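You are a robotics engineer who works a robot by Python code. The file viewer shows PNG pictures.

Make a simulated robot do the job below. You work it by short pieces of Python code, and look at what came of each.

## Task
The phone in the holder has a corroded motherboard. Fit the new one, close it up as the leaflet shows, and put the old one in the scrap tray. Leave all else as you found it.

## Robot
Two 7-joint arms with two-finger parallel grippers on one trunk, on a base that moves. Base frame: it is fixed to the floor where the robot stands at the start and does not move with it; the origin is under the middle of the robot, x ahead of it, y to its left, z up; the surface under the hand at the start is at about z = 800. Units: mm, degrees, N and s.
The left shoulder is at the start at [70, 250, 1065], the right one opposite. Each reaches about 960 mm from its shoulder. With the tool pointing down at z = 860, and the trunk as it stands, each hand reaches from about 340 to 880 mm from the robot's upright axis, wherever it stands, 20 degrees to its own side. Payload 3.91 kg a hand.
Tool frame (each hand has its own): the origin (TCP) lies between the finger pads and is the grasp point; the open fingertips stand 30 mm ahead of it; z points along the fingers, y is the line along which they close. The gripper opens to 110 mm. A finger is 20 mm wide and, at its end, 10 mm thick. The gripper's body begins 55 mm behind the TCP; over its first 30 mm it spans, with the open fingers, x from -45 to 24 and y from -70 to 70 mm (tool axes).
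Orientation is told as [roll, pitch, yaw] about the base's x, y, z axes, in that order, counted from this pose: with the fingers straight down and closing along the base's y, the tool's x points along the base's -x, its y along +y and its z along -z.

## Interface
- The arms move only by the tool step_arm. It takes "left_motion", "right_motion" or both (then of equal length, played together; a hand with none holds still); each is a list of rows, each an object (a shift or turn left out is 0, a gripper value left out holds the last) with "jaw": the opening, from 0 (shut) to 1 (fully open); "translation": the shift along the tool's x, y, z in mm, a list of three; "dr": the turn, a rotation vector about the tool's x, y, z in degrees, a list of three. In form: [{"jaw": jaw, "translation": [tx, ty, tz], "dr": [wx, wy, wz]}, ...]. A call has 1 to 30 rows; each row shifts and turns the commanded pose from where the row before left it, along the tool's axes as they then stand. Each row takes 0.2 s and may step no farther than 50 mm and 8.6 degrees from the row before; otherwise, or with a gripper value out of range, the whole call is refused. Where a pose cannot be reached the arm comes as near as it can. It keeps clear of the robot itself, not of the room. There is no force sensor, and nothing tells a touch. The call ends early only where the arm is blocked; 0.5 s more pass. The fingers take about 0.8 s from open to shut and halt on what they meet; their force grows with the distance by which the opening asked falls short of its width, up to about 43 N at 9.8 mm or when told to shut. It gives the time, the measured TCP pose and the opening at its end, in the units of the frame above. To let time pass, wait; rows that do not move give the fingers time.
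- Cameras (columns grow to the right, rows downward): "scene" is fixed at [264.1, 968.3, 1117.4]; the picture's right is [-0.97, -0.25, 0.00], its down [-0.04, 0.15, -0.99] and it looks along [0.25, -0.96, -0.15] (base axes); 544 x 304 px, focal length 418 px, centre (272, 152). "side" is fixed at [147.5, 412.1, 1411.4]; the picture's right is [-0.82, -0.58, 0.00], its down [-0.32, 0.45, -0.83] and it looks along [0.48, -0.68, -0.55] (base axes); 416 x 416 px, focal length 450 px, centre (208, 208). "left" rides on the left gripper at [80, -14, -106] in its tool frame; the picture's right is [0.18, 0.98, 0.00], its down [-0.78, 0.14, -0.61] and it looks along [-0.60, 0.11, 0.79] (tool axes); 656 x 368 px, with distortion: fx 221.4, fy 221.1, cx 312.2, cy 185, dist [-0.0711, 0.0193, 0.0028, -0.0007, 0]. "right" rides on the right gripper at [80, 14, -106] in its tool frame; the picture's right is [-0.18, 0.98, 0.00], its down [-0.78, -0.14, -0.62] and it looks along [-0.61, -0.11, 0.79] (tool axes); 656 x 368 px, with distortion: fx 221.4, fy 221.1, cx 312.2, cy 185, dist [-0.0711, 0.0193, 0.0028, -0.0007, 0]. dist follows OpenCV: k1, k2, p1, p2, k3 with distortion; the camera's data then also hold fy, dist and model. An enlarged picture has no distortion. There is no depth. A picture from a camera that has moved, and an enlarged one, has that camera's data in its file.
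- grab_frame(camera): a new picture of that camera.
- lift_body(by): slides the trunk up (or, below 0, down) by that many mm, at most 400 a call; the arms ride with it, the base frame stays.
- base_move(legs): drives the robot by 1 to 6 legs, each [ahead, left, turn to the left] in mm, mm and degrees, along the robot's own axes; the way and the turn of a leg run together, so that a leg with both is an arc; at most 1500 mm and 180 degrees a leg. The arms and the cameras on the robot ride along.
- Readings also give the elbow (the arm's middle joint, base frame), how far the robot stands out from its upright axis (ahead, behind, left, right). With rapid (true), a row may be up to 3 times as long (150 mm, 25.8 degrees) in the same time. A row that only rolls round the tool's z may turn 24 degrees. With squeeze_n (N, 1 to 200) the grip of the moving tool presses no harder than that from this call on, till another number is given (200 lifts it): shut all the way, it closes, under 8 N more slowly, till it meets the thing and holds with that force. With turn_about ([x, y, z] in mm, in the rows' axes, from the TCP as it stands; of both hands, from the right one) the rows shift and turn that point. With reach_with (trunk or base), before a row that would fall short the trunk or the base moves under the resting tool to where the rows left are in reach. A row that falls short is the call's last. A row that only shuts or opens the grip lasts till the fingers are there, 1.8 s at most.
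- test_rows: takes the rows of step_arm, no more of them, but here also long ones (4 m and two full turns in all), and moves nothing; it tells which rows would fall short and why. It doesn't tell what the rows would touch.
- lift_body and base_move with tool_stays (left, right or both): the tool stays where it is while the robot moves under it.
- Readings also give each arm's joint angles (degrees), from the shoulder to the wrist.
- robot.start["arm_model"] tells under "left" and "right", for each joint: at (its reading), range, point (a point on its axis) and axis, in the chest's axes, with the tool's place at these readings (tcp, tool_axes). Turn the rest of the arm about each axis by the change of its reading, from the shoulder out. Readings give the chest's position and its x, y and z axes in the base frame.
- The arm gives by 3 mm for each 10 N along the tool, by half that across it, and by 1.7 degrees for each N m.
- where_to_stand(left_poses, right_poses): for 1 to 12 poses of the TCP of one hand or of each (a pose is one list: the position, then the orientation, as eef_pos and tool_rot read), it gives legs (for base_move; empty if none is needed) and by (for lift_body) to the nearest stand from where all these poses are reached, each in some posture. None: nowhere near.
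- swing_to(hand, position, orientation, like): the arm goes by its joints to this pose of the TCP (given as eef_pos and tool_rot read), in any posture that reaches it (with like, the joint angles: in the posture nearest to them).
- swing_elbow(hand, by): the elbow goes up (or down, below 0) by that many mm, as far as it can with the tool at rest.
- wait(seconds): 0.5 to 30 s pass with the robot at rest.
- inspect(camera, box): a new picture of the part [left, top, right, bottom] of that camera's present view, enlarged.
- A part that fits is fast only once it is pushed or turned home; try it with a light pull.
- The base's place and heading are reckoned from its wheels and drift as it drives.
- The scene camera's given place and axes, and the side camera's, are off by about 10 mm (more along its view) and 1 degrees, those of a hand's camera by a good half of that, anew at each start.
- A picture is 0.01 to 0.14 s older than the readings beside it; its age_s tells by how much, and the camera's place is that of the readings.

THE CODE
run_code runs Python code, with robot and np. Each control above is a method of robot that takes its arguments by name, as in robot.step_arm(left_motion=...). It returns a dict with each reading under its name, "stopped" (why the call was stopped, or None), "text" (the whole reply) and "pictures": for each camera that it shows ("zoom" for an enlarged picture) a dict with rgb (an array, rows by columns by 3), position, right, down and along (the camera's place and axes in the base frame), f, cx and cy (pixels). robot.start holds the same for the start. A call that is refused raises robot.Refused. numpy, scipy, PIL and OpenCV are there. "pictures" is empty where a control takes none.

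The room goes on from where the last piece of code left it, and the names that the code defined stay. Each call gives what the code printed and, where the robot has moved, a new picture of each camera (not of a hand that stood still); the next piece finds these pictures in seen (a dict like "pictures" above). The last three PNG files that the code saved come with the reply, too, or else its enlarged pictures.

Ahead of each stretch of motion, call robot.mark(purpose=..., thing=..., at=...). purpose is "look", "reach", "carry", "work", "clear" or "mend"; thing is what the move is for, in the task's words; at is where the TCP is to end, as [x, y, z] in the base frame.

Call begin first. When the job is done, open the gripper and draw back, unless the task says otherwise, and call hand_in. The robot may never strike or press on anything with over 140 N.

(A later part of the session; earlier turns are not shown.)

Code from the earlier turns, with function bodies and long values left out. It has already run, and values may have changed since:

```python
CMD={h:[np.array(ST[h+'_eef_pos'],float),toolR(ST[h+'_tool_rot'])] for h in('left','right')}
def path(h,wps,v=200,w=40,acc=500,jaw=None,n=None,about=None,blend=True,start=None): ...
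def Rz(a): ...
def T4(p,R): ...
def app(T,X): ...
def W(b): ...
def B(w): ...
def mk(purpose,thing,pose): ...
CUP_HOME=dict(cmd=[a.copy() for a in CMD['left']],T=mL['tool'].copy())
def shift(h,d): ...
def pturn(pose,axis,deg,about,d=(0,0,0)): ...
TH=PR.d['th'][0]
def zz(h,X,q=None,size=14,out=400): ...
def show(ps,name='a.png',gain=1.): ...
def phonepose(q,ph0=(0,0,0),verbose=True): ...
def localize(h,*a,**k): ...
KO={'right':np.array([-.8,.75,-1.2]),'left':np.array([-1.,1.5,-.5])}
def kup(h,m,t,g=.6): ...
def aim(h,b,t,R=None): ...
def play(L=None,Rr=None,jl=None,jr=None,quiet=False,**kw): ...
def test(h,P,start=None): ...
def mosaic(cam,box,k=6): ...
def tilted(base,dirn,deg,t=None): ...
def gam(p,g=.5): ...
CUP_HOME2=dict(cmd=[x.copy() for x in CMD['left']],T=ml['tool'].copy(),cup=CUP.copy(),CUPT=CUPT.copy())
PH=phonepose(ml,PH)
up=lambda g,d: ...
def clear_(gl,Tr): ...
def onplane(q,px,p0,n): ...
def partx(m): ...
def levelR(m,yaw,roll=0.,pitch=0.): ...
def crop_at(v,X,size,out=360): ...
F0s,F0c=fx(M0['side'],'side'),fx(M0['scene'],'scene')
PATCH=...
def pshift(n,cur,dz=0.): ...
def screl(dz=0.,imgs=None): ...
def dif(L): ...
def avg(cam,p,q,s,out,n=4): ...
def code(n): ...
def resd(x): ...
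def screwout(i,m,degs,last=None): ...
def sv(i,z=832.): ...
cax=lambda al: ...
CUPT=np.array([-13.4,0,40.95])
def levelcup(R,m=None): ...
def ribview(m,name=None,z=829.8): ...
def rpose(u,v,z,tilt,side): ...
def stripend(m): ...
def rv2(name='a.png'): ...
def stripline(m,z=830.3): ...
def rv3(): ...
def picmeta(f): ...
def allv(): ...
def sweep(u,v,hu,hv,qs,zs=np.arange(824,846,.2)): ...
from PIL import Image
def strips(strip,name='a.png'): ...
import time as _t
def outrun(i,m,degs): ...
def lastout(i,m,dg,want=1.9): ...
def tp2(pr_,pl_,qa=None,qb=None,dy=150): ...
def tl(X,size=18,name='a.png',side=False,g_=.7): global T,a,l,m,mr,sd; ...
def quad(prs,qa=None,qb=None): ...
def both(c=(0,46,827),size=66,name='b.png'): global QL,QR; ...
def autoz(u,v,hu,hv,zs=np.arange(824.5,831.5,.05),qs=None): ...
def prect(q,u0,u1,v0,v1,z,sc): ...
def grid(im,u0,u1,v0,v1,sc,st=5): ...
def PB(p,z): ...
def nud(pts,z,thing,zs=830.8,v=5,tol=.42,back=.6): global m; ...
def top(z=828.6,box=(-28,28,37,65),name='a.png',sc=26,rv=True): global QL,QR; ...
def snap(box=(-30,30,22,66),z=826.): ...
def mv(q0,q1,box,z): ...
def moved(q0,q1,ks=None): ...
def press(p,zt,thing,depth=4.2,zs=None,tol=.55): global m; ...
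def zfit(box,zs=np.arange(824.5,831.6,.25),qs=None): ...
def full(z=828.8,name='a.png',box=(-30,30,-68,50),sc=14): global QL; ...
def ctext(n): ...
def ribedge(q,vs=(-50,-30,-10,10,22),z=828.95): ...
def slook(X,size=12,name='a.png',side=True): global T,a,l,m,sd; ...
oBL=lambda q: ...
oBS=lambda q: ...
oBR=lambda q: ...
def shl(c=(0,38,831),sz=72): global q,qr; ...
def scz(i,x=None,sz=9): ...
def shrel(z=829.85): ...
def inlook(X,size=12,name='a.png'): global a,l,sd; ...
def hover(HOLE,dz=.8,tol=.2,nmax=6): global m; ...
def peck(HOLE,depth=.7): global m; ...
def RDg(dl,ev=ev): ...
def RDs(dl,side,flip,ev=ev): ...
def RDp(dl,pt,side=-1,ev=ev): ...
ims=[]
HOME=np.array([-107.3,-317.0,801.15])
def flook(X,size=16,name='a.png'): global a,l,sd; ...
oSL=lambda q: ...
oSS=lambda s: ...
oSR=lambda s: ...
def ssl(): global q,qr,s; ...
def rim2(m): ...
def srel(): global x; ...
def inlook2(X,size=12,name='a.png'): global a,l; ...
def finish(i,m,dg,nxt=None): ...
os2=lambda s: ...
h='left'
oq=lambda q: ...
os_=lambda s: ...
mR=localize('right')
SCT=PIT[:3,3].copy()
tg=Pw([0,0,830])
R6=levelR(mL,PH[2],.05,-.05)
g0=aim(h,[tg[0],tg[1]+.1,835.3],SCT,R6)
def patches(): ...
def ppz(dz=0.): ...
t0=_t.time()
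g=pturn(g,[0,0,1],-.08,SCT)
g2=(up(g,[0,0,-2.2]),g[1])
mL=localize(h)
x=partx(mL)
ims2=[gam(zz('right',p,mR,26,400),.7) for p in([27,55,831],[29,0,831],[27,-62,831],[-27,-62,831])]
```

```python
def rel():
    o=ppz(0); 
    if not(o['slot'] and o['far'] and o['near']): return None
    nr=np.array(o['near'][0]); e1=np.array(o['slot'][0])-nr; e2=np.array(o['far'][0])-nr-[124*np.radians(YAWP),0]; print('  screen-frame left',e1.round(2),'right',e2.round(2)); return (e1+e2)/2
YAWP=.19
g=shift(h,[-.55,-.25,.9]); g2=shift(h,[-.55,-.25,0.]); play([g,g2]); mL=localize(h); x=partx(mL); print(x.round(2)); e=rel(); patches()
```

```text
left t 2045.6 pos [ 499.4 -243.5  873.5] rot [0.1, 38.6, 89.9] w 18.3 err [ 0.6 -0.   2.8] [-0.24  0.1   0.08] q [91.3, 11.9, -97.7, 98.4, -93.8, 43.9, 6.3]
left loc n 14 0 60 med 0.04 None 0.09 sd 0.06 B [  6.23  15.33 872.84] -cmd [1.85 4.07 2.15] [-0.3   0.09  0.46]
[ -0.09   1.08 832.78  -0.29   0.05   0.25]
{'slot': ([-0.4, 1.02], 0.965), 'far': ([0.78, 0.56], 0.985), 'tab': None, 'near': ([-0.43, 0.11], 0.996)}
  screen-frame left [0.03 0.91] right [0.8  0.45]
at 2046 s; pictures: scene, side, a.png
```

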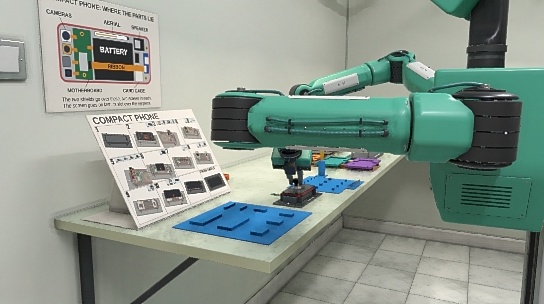

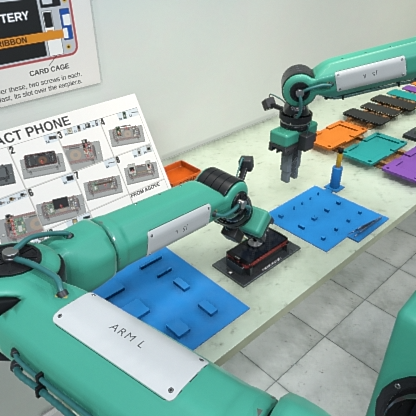

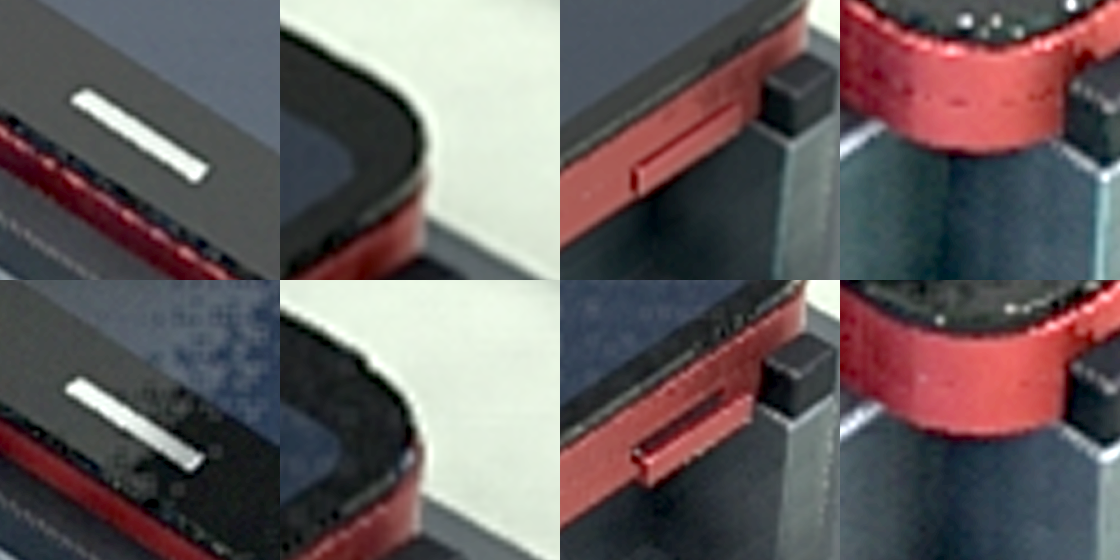

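```python
g=shift(h,[0,-.4,.5]); g2=shift(h,[0,-.45,-.3]); play([g,g2]); mL=localize(h); x=partx(mL); print(x.round(2)); e=rel(); patches()
```

```text
left t 2046.5 pos [ 501.4 -245.4  872.2] rot [0.2, 38.6, 90.0] w 18.3 err [ 2.7 -1.5  1.8] [-0.24  0.18  0.12] q [92.6, 11.6, -98.9, 98.1, -92.6, 42.8, 6.1]
left loc n 14 1 58 med 0.06 0.04 0.08 sd 0.06 B [  7.37  14.44 872.81] -cmd [2.99 3.65 2.39] [-0.33  0.14  0.47]
[  1.01   0.15 832.76  -0.33   0.11   0.27]
{'slot': ([0.86, 0.09], 0.97), 'far': ([1.09, 0.15], 0.998), 'tab': None, 'near': ([-0.45, 0.09], 0.996)}
  screen-frame left [1.31 0.  ] right [1.13 0.06]
at 2046 s; pictures: scene, side, a.png
```

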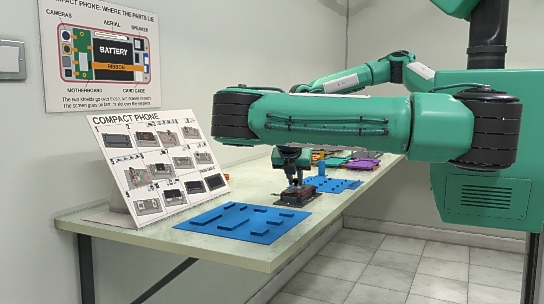

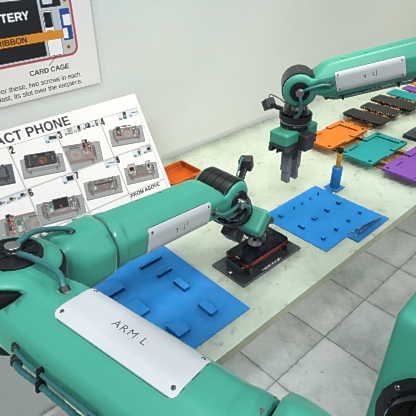

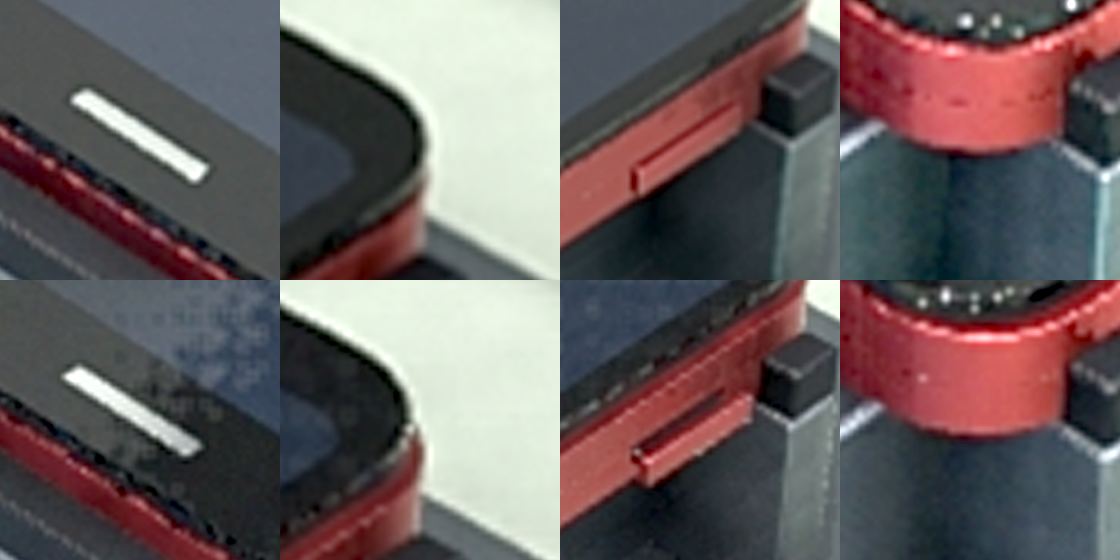

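```python
g=shift(h,[-.85,0,.3]); g2=shift(h,[-.9,0,-1.3]); play([g,g2]); mL=localize(h); x=partx(mL); print(x.round(2)); e=rel(); patches()
```

```text
left t 2046.9 pos [ 497.7 -243.7  874.1] rot [-0.1, 38.7, 90.0] w 18.3 err [-0.1  0.1  5. ] [-0.34 -0.06  0.31] q [92.6, 11.6, -98.9, 98.4, -93.0, 42.7, 6.5]
left loc n 14 0 59 med 0.05 None 0.1 sd 0.06 B [  6.16  14.52 872.91] -cmd [2.7  3.77 3.75] [-0.29 -0.    0.5 ]
[ -0.09   0.26 832.84  -0.29  -0.03   0.29]
{'slot': ([-0.11, 0.2], 0.968), 'far': ([0.13, 0.25], 0.998), 'tab': ([-1.48, -1.54], 0.94), 'near': ([-0.41, 0.11], 0.998)}
  screen-frame left [0.3  0.09] right [0.13 0.14]
at 2047 s; pictures: scene, side, a.png
```

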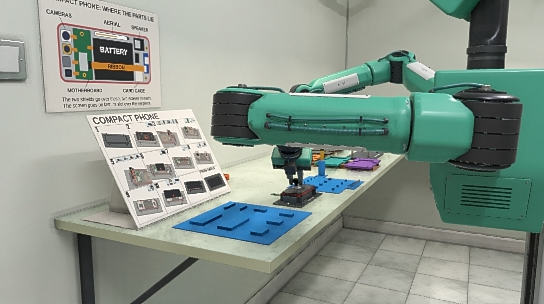

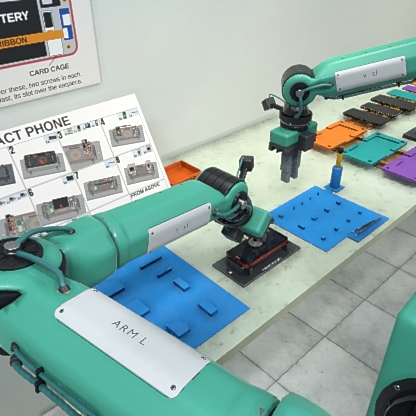

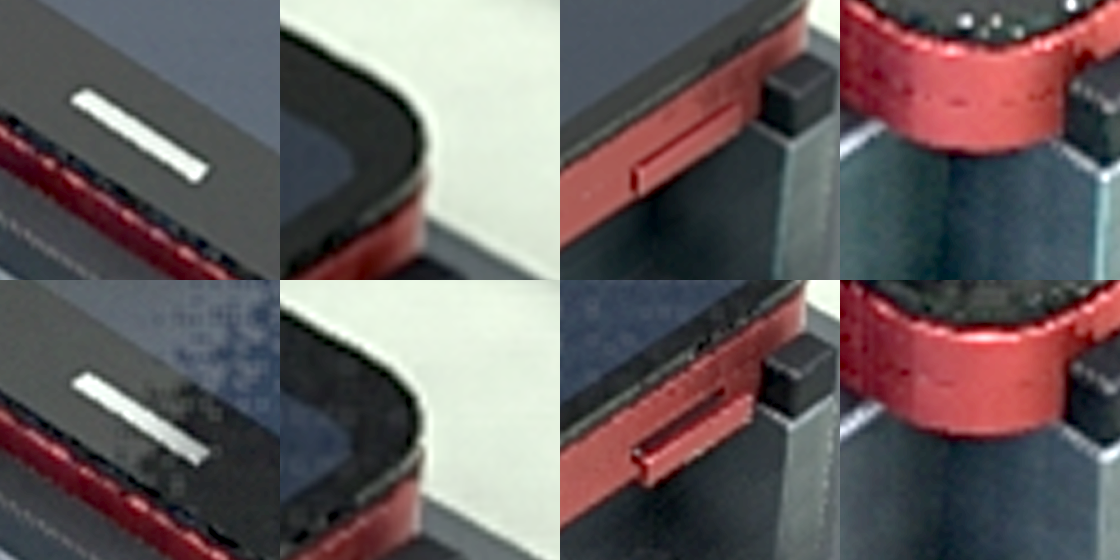

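```python
t0=_t.time()
RSN=CMD[h][1].copy(); dirn=(Rz(-TH)@RSN[:,1])[:2]; dirn/=np.linalg.norm(dirn); print(dirn)
base=shift(h,[.3,-.5,-4.0]); g,ab=tilted(base,dirn,17); BASE=base
P=path(h,[base],v=20)+path(h,[g],w=12,about=ab,start=base); print(clear_(g,T4(*CMD['right'])))
if test(h,P):
    mk('work','screen',g); play(P)
    mL=localize(h); print(B(app(mL['tool'],CUPT)).round(2),B(app(mL['tool'],ab)).round(2))
    e=rel(); patches()
    show([gam(zz('side',[0,0,835],None,150,700),.7),gam(zz('scene',[0,20,835],None,85,700),.8)],'b.png')
    Image.fromarray(gam(zz('right',[5,-15,832],mR,150,800),.7)).save('c.png')
print(_t.time()-t0)
```

```text
[-0.98099359 -0.19404013]
[(92, 'cam', 'body'), (141, 'body', 'body'), (144, 'fing', 'body')]
every row is in reach
left t 2049.6 pos [ 486.9 -244.2  874.6] rot [-21.8, 36.8, 76.4] w 18.3 err [1.4 0.1 7.2] [-0.5  -0.27  0.03] q [95.4, 10.1, -102.5, 106.1, -119.6, 45.0, 23.0]
left loc n 11 0 79 med 0.02 None 0.07 sd 0.06 B [ -6.12  11.54 874.16] -cmd [2.33 3.73 6.71] [-0.52 -0.21  0.36]
[  8.59  -1.02 835.66] [ -4.51  -3.72 831.54]
{'slot': ([-0.13, 0.08], 0.993), 'far': ([-0.82, 0.41], 0.954), 'tab': None, 'near': ([-0.41, 0.06], 0.997)}
  screen-frame left [0.28 0.02] right [-0.82  0.35]
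20.330873489379883
at 2050 s; pictures: scene, left, side, a.png, b.png, c.png
```

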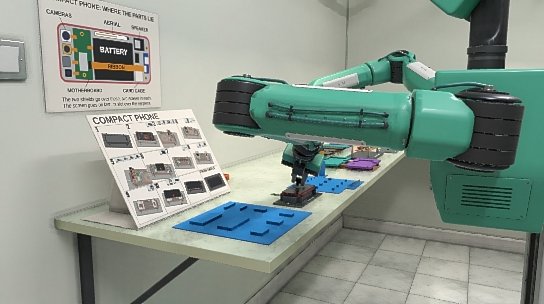

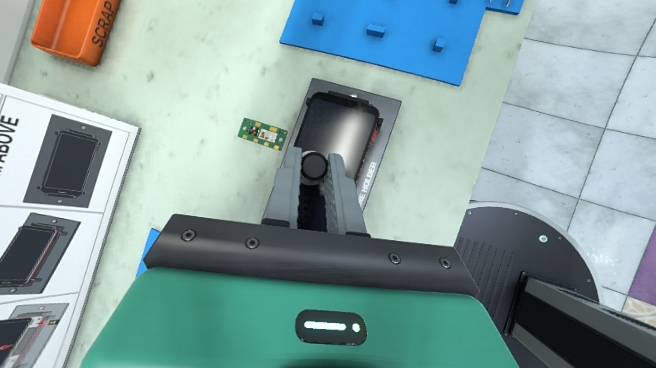

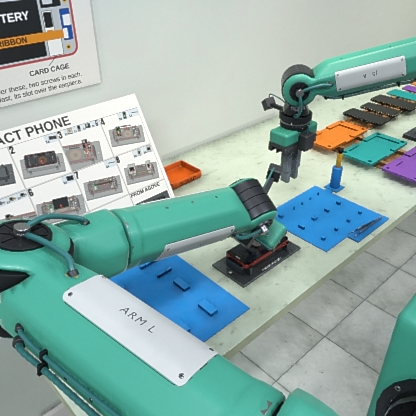

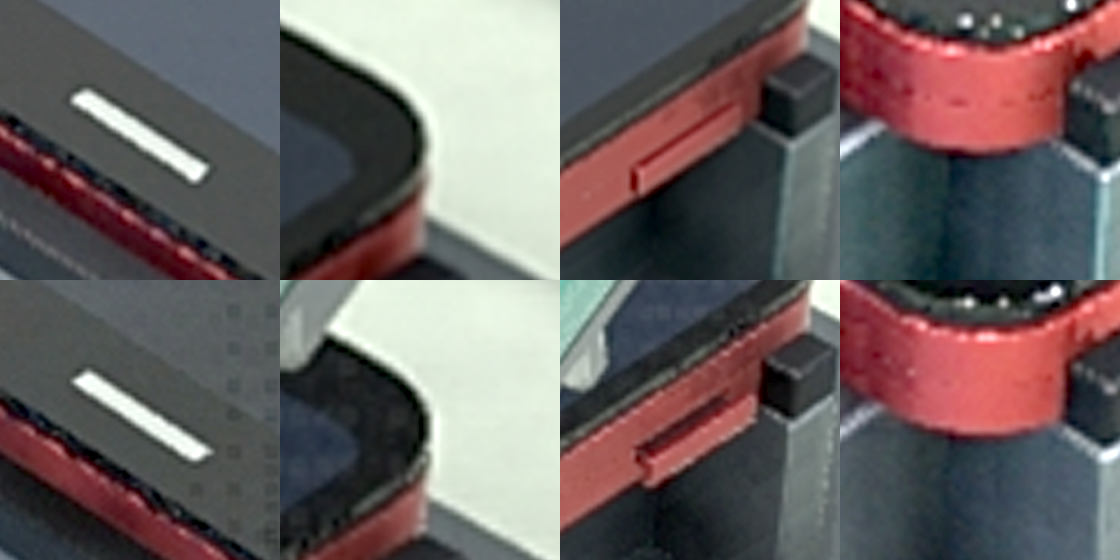

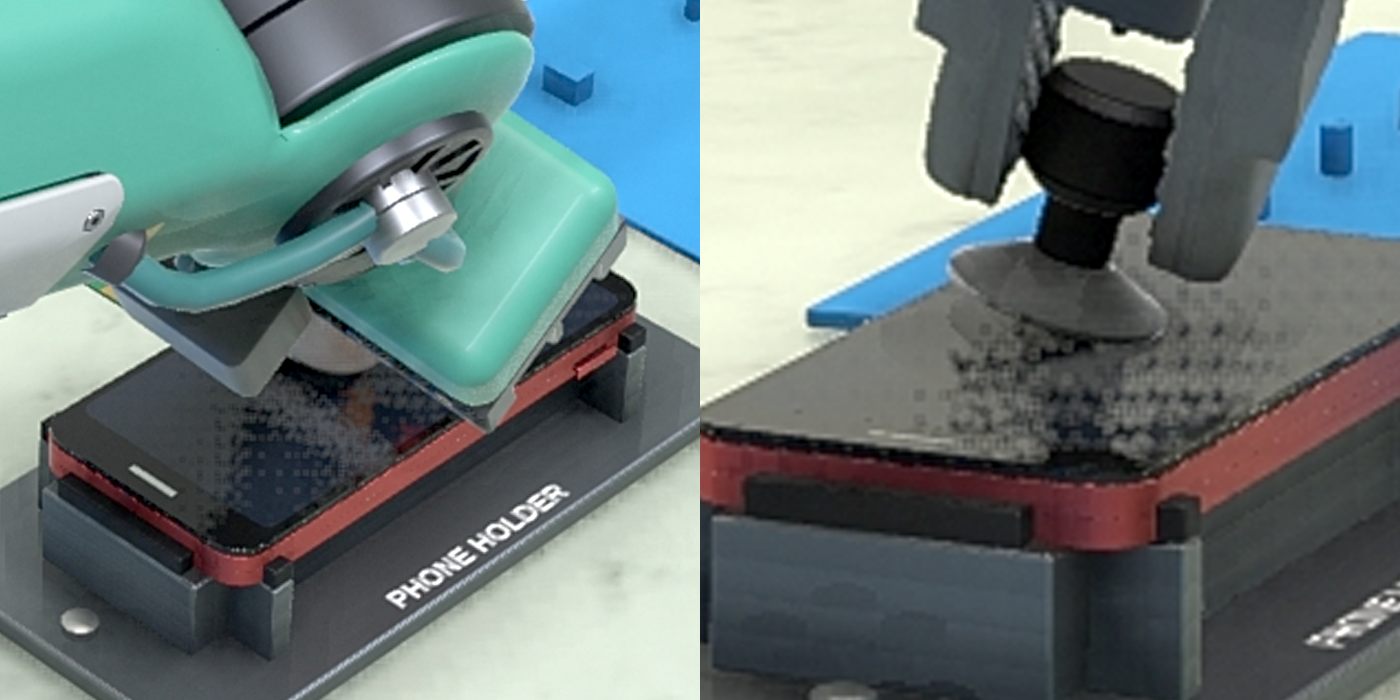

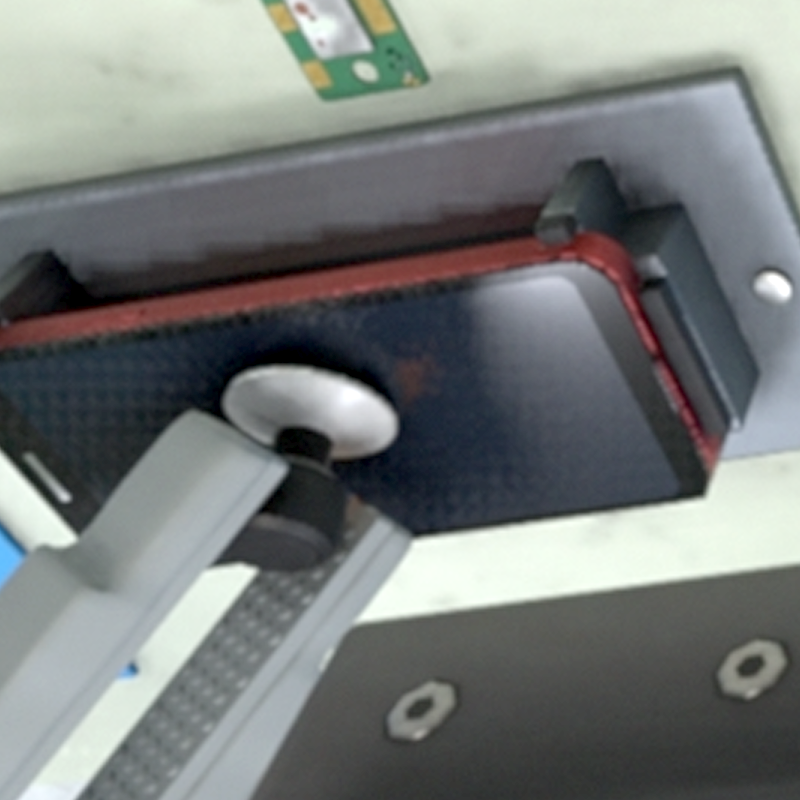

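```python
t0=_t.time()
RTL=CMD[h][1].copy(); AB=ab.copy(); KO[h]=np.array([1.9,3.0,.6]); print(B(CMD[h][0]+RTL@AB))
g1=shift(h,[0,0,12]); g2=aim(h,[0,-42,836.],AB); print(clear_(g2,T4(*CMD['right'])))
P=path(h,[g1],v=22,acc=60); mk('work','screen',aim(h,[0,-42,831.7],AB)); play(P,quiet=True)
o=ppz(0)
if o['slot'] and np.hypot(*o['slot'][0])<.7:
    P=path(h,[g2],v=70,acc=200)
    if test(h,P): play(P); mL=localize(h); print(B(app(mL['tool'],AB)).round(2)); ppz(0)
patches(); mR=localize('right')
show([gam(zz('side',[0,0,835],None,150,700),.7),gam(zz('scene',[0,0,835],None,85,700),.8)],'b.png')
E0=[gam(zz('right',p,mR,22,360),.7) for p in([27,55,831],[29,0,831],[27,-62,831],[0,-66,831],[-27,-62,831])]; show(E0,'c.png')
print(_t.time()-t0)
```

```text
[ -7.09220861  -7.06552103 824.68722677]
[(54, 'cam', 'body'), (101, 'body', 'body'), (107, 'fing', 'body')]
{'slot': ([-0.12, 0.01], 0.996), 'far': ([-0.37, 0.19], 0.998), 'tab': None, 'near': ([-0.36, 0.01], 0.997)}
every row is in reach
left t 2052.3 pos [ 484.3 -283.2  878. ] rot [-21.5, 36.2, 76.6] w 18.3 err [ 1.2 -0.7 -0.2] [ 0.14 -0.17  0.05] q [96.0, 4.5, -101.8, 100.7, -117.0, 45.8, 22.4]
left loc n 11 0 77 med 0.04 None 0.06 sd 0.08 B [ -0.72 -27.34 878.49] -cmd [2.57 2.71 0.32] [ 0.12 -0.08  0.37]
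[  0.8  -42.13 835.7 ]
{'slot': ([-0.12, 0.02], 0.996), 'far': ([-1.15, 0.46], 0.786), 'tab': None, 'near': ([-0.3, 0.09], 0.998)}
right loc n 22 0 70 med 0.05 None 0.1 sd 0.05 B [  69.22 -176.61  923.49] -cmd [1.26 0.4  1.54] [-0.35 -0.11  0.14]
30.24100089073181
at 2052 s; pictures: scene, left, side, a.png, b.png, c.png
```

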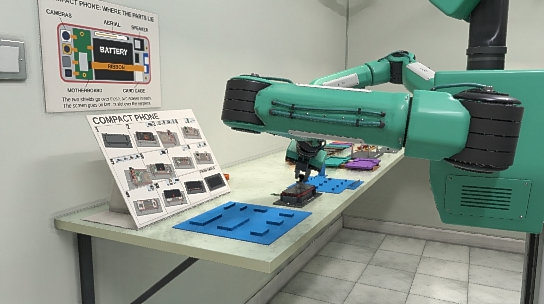

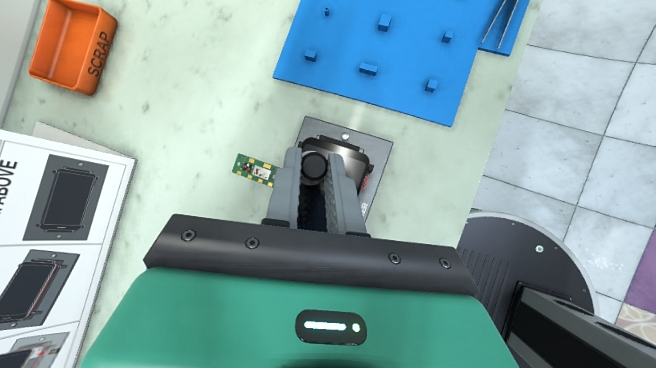

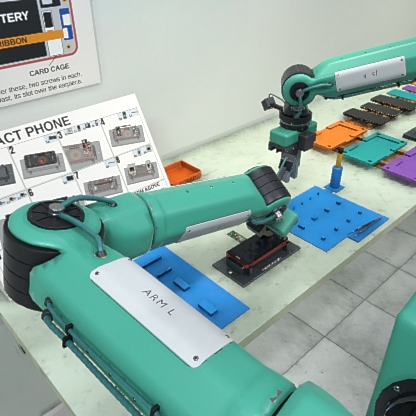

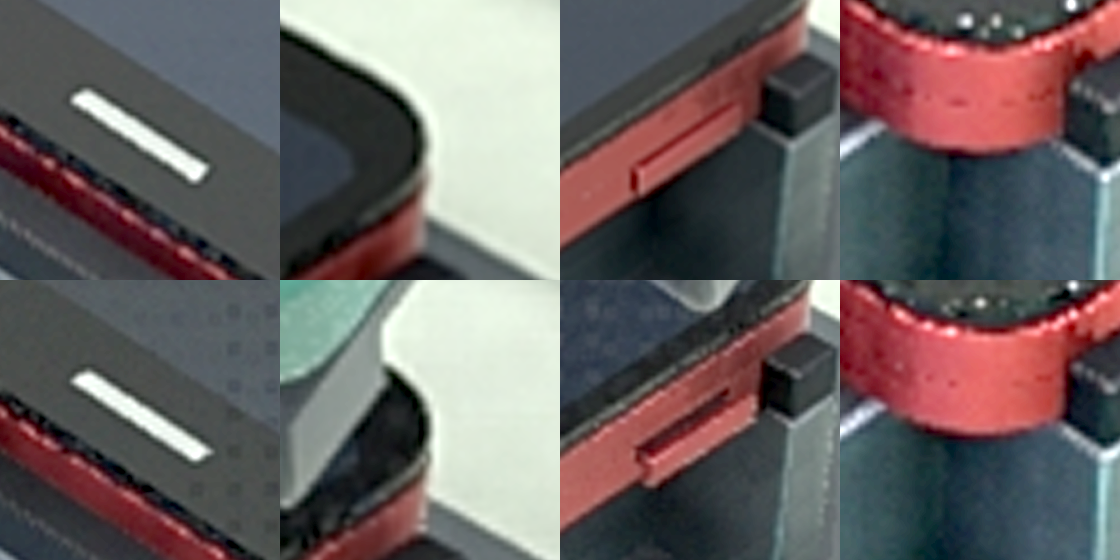

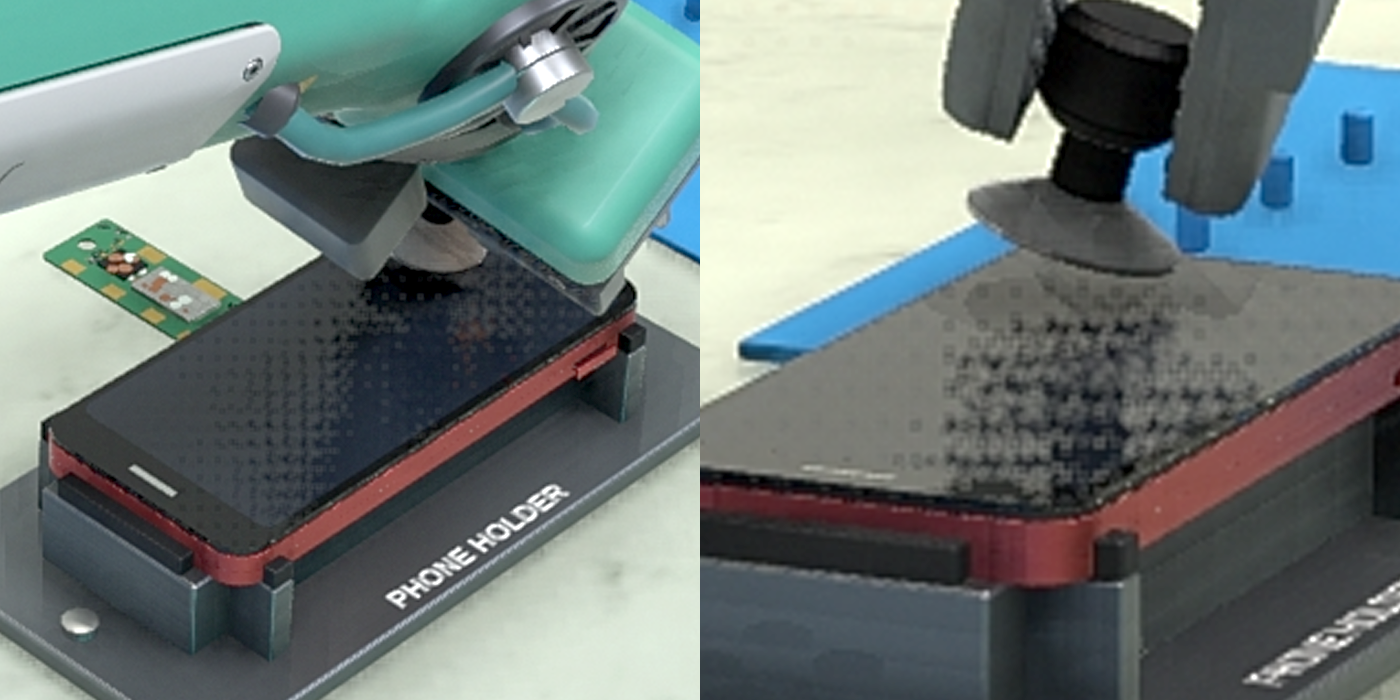

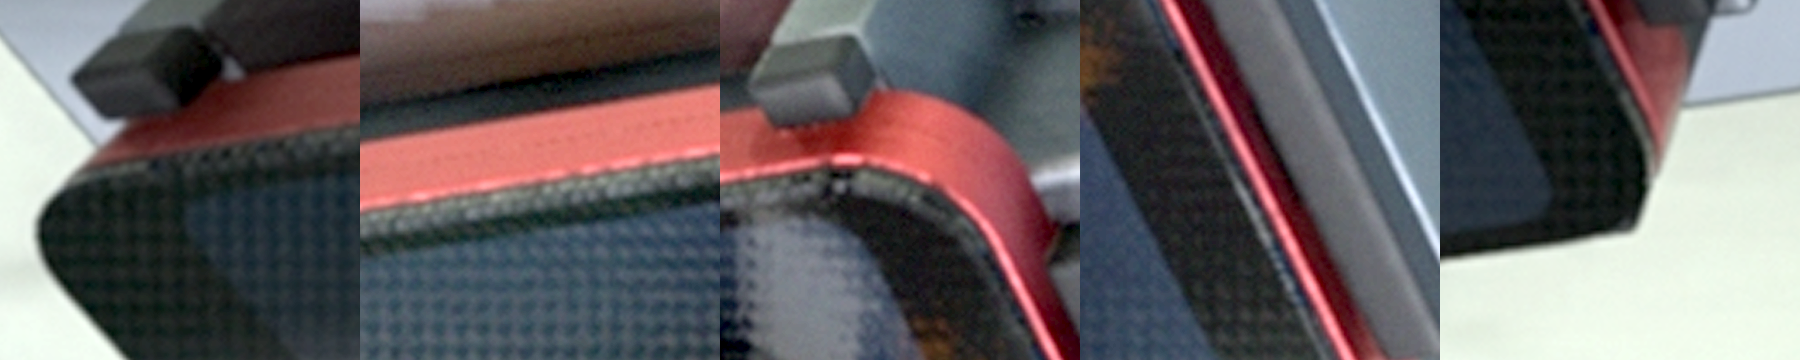

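```python
t0=_t.time(); kup(h,mL,AB,.8)
def rimpress(v,depth=7.2,u=0.):
    g0=aim(h,[u,v,833],AB); g=aim(h,[u,v-.9,831.7-depth],AB)
    return path(h,[g0],v=40,acc=200)+path(h,[g],v=16,start=g0)+[g]
def rv(): return [zz('right',p,mR,22,360) for p in([27,55,831],[29,0,831],[27,-62,831],[0,-66,831],[-27,-62,831])]
play(rimpress(-42)); mL=localize(h); print(B(app(mL['tool'],AB)).round(2)); ppz(0)
mR=localize('right'); E1=[gam(k,.7) for k in rv()]
Image.fromarray(np.concatenate([np.concatenate(E0,1),np.concatenate(E1,1)])).save('a.png')
print(_t.time()-t0)
```

```text
left t 2053.6 pos [ 484.  -283.4  873.7] rot [-22.0, 36.8, 76.3] w 18.3 err [ 1.7 -0.3  6.8] [-0.53 -0.42  0.04] q [95.1, 4.5, -101.9, 100.9, -118.8, 45.5, 23.2]
left loc n 12 0 81 med 0.05 None 0.07 sd 0.07 B [ -2.11 -27.46 874.12] -cmd [1.77 3.41 7.21] [-0.41 -0.47  0.35]
[ -0.31 -42.64 831.48]
{'slot': ([-0.03, -0.19], 0.992), 'far': None, 'tab': None, 'near': ([-0.38, -0.15], 0.998)}
right loc n 21 0 72 med 0.05 None 0.1 sd 0.05 B [  68.64 -176.42  923.55] -cmd [0.69 0.6  1.6 ] [-0.36 -0.13  0.14]
27.47916293144226
at 2054 s; pictures: scene, left, side, a.png
```

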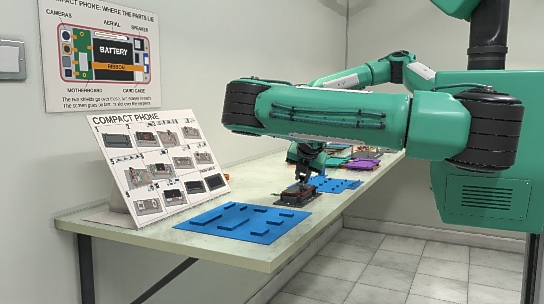

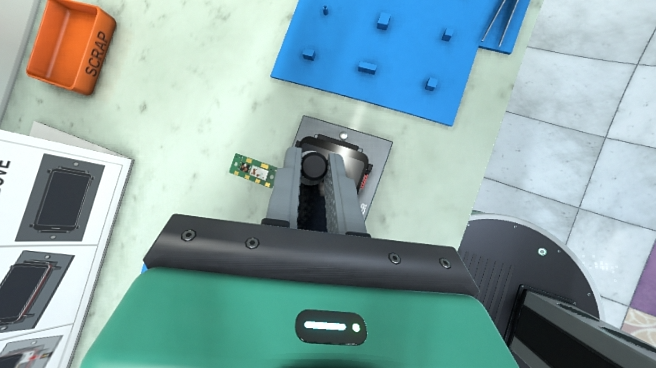

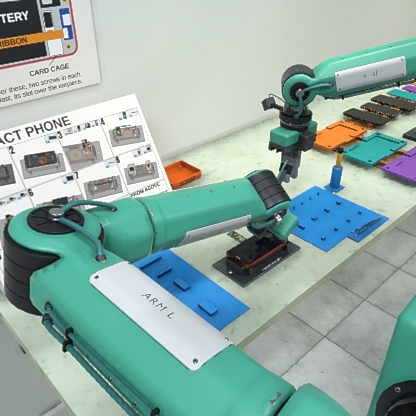

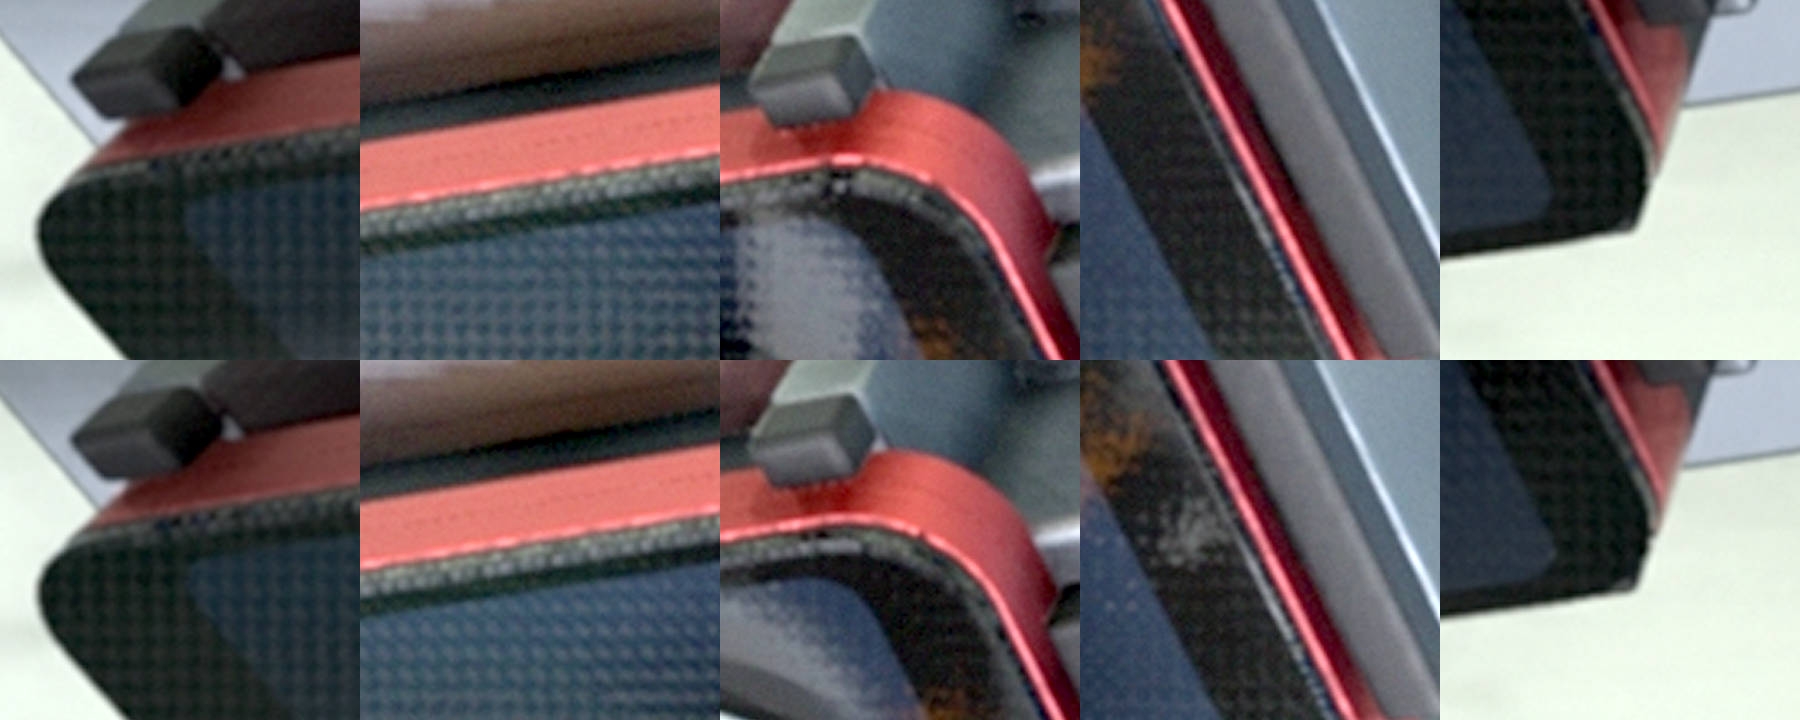

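```python
t0=_t.time()
g0=shift(h,[0,.7,4.3]); g1=shift(h,[0,4.0,4.3]); play(path(h,[g0],v=14)+path(h,[g1],v=6,start=g0)); mL=localize(h); print(B(app(mL['tool'],AB)).round(2)); ppz(0); patches()
print(_t.time()-t0)
```

```text
left t 2054.9 pos [ 483.1 -281.6  873.8] rot [-21.7, 36.8, 76.4] w 18.3 err [-0.  -2.4  2.6] [-0.48 -0.19 -0.03] q [95.2, 4.9, -101.8, 101.2, -118.3, 45.4, 22.8]
left loc n 12 0 77 med 0.05 None 0.07 sd 0.06 B [ -2.13 -25.95 874.35] -cmd [1.75 0.88 3.14] [-0.42 -0.16  0.25]
[ -0.58 -41.15 831.7 ]
{'slot': ([-0.05, 0.27], 0.994), 'far': None, 'tab': None, 'near': ([-0.32, 0.33], 0.998)}
15.328548908233643
at 2055 s; pictures: scene, side, a.png
```

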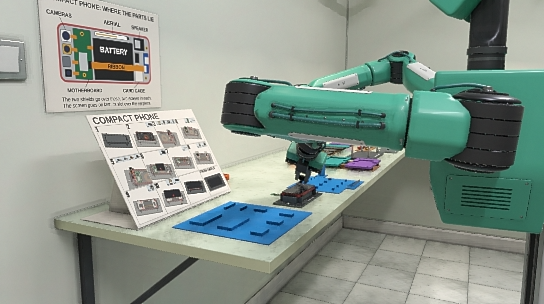

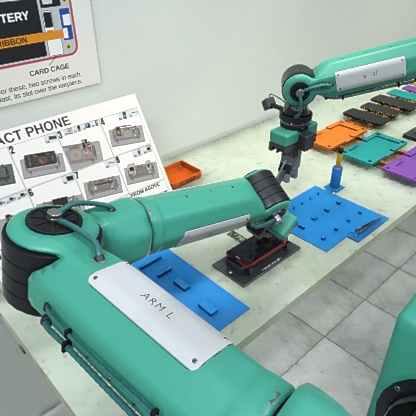

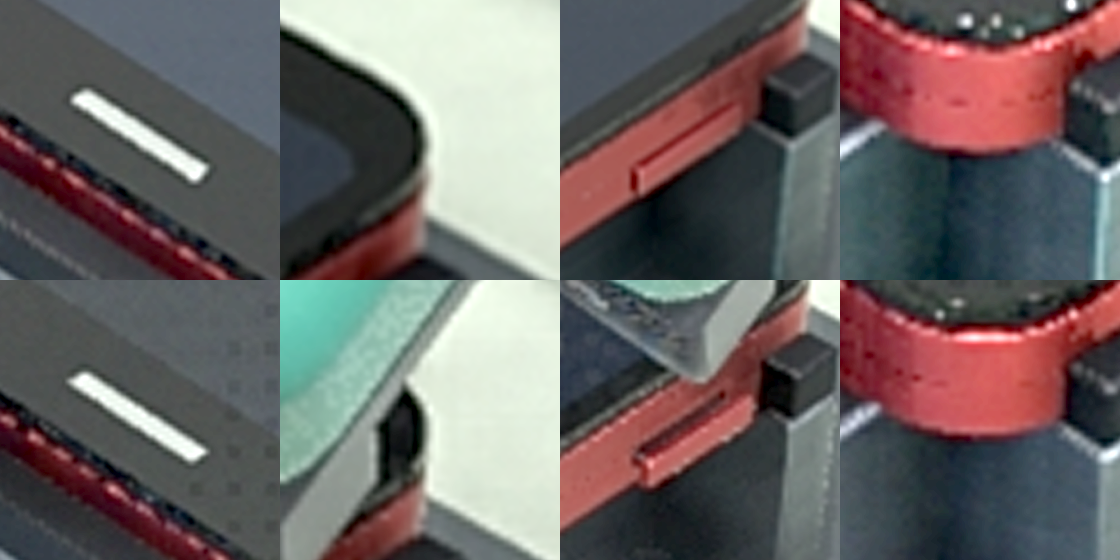

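```python
t0=_t.time(); KO[h]=np.array([2.2,2.8,.4])
mk('work','screen',aim(h,[0,42,831.7],AB))
g1=aim(h,[-.4,-41,836],AB); g2=aim(h,[0,42,837],AB)
P=path(h,[g1],v=20,acc=100); P+=path(h,[g2],v=90,acc=250,start=g1)
keep=CMD[h]; CMD[h]=list(g2); P+=rimpress(42,6.8); CMD[h]=keep
if test(h,P):
    play(P); mL=localize(h); print(B(app(mL['tool'],AB)).round(2)); ppz(0); patches()
    show([gam(zz('side',[0,0,835],None,150,700),.7),gam(zz('scene',[0,40,835],None,85,700),.8)],'b.png')
import linecache
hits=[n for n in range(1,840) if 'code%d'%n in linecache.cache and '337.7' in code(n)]; print(hits)
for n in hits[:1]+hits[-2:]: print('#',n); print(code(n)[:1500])
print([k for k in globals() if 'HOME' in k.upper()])
print(_t.time()-t0)
```

```text
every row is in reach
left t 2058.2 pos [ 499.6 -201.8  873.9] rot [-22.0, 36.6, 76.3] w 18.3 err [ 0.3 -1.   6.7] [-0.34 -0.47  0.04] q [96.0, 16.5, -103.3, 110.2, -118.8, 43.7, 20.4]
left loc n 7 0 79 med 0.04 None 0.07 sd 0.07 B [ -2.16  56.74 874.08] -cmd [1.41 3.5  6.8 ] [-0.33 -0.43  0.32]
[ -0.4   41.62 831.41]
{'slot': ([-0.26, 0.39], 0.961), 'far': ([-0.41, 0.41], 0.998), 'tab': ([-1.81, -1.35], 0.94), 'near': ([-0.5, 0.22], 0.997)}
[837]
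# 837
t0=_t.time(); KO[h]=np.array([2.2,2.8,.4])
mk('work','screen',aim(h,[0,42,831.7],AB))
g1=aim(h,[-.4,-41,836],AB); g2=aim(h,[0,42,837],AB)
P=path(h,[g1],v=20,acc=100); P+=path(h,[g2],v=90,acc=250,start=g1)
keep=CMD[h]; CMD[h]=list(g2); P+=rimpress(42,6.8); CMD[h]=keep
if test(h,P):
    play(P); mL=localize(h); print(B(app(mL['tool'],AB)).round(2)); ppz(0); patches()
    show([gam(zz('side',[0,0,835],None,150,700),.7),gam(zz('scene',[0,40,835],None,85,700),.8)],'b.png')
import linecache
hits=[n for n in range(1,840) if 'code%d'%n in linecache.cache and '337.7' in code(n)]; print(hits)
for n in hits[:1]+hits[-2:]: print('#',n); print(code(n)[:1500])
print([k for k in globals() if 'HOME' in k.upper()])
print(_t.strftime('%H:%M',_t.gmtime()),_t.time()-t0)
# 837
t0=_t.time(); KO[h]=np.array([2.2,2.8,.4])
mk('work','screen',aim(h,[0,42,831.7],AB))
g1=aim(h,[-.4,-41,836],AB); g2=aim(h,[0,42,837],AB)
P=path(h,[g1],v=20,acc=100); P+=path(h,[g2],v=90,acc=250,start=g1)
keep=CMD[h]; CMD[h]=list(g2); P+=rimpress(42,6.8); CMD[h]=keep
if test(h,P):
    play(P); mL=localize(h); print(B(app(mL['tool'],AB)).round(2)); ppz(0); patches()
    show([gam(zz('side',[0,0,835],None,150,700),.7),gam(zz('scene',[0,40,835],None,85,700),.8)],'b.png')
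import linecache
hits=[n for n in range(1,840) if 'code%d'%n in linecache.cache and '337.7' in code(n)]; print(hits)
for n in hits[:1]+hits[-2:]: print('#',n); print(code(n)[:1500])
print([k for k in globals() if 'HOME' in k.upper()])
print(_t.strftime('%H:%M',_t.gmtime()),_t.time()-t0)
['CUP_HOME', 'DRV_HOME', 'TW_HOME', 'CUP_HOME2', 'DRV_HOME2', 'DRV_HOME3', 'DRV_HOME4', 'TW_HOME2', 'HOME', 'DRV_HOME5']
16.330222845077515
at 2058 s; pictures: scene, left, side, a.png, b.png
```

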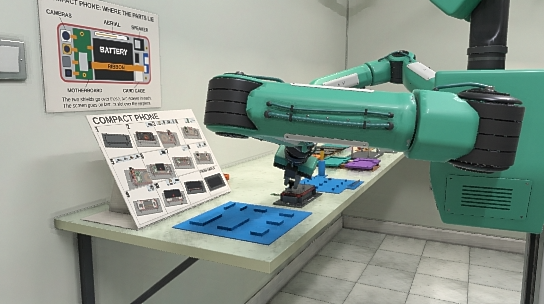

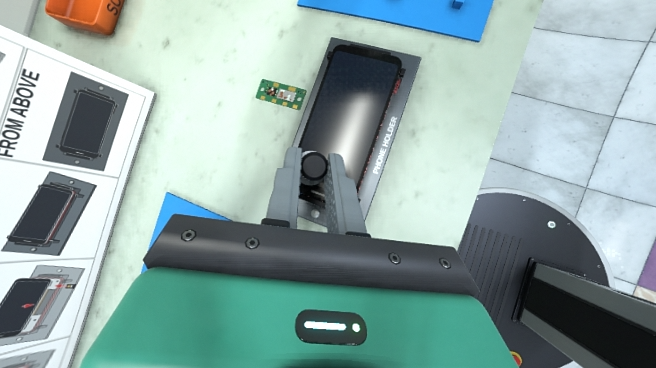

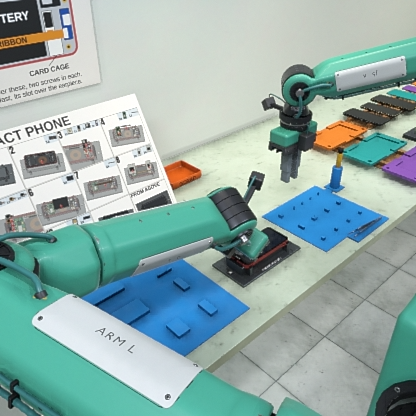

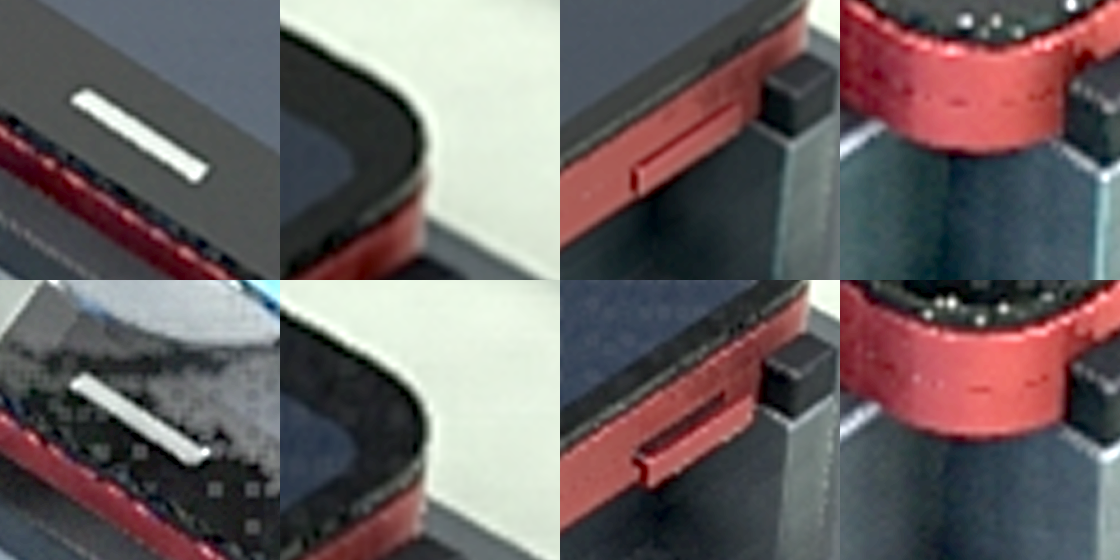

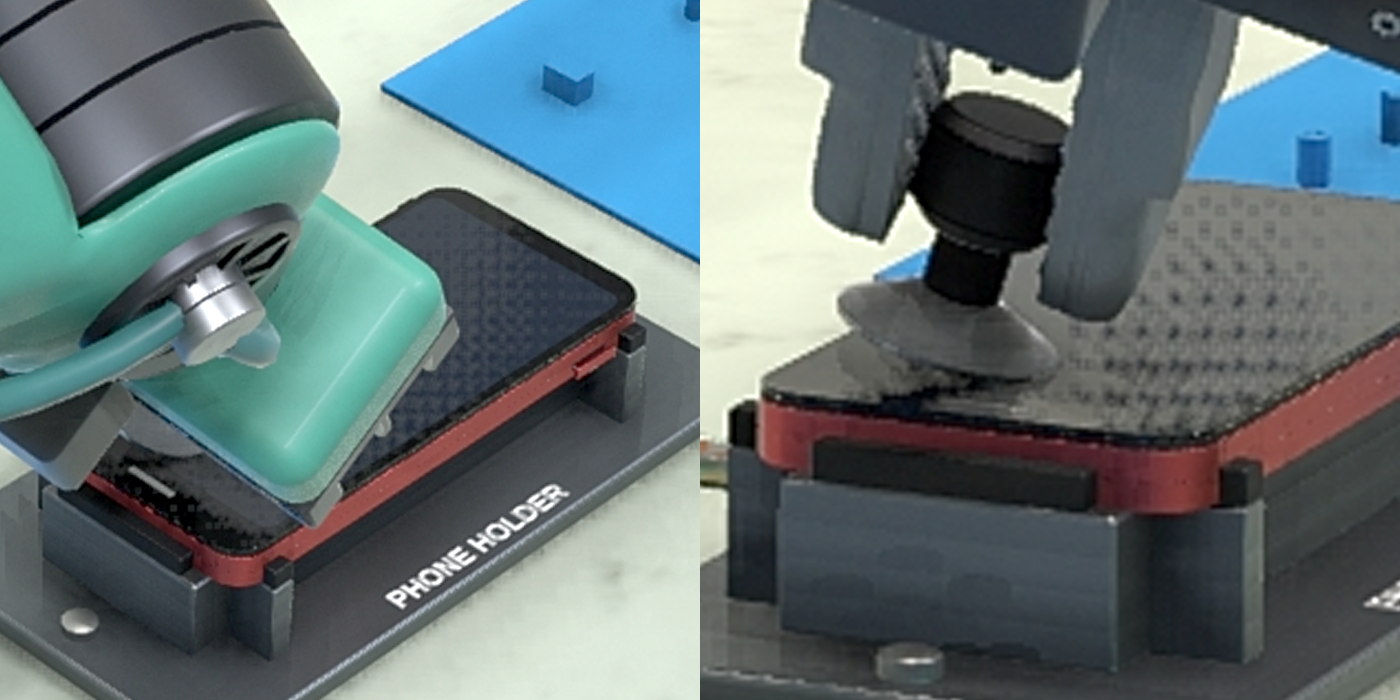

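```python
def pr(v):
    if isinstance(v,dict): return {k:pr(w) for k,w in v.items()}
    if isinstance(v,(list,tuple)): return [pr(w) for w in v]
    return np.round(v,2).tolist()
print(pr(CUP_HOME),pr(CUP_HOME2), pr(HOME))
a=gam(crop_at(F0s,[-9.7,337.75,810],130,600),.7); b=gam(zz('side',[-9.7,337.75,810],None,130,600),.7); c=gam(crop_at(F0c,[-9.7,337.75,810],100,600),.7)
show([a,b,c])
hits=[n for n in range(1,837) if 'code%d'%n in linecache.cache and 'CUP_HOME' in code(n)]; print(hits)
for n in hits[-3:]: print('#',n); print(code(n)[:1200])
hits=[n for n in range(1,837) if 'code%d'%n in linecache.cache and ('SIM' in code(n) or 'card' in code(n))]; print(hits)
pm=mosaic('scene',[88,108,232,218],6); Image.fromarray(crop_at(F0s,B(onplane(F0s,[F0s['cx']+(95-208)*F0s['f']/450,F0s['cy']+(185-208)*F0s['f']/450],W([250,150,900]),np.array([-.8,.2,.55]))),430,1500)['rgb']).save('b.png')
```

```text
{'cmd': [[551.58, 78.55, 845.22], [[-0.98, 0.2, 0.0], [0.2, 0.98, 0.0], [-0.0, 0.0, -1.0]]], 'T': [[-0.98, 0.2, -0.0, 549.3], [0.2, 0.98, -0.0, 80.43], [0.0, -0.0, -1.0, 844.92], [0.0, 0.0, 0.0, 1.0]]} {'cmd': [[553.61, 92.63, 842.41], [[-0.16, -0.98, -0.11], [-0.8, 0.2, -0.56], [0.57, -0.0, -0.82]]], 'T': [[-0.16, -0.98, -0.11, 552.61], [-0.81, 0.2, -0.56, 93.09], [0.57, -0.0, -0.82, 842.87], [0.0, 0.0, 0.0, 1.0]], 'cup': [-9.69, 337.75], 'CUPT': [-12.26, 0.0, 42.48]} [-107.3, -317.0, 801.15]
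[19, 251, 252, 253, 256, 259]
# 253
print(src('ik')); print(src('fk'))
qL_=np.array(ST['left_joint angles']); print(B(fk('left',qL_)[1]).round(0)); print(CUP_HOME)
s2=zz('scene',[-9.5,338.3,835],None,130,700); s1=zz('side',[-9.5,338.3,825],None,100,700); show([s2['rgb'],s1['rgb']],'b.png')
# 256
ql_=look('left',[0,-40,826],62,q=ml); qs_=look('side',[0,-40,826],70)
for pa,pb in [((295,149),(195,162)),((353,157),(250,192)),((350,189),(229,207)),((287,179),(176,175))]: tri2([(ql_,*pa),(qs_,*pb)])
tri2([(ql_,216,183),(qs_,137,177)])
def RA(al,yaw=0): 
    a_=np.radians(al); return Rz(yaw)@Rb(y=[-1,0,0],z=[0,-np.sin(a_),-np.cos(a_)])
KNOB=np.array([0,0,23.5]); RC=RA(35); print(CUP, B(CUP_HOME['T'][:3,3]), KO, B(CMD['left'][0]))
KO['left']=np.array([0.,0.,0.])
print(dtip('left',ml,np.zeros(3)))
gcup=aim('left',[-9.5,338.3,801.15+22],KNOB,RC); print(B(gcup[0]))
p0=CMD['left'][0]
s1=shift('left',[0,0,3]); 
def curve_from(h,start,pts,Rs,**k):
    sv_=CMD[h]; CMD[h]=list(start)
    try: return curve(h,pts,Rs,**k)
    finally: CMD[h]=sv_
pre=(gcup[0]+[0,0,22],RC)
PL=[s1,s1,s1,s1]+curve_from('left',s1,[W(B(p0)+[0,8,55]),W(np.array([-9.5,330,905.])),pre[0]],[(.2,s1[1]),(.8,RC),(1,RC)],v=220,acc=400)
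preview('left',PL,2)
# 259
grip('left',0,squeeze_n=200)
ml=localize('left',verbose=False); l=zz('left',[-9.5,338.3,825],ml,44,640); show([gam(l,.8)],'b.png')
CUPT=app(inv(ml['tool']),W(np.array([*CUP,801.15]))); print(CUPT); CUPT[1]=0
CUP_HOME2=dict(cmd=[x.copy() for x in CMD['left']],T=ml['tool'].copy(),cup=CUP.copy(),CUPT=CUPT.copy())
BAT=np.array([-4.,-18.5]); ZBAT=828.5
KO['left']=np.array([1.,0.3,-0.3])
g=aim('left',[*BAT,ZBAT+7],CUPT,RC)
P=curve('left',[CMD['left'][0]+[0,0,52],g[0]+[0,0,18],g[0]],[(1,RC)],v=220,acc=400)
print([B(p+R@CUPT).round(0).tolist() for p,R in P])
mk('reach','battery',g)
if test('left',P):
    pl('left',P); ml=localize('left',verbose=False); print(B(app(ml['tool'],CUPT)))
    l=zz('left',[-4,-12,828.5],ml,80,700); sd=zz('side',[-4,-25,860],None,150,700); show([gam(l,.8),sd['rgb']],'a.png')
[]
at 2058 s; pictures: a.png, b.png
```

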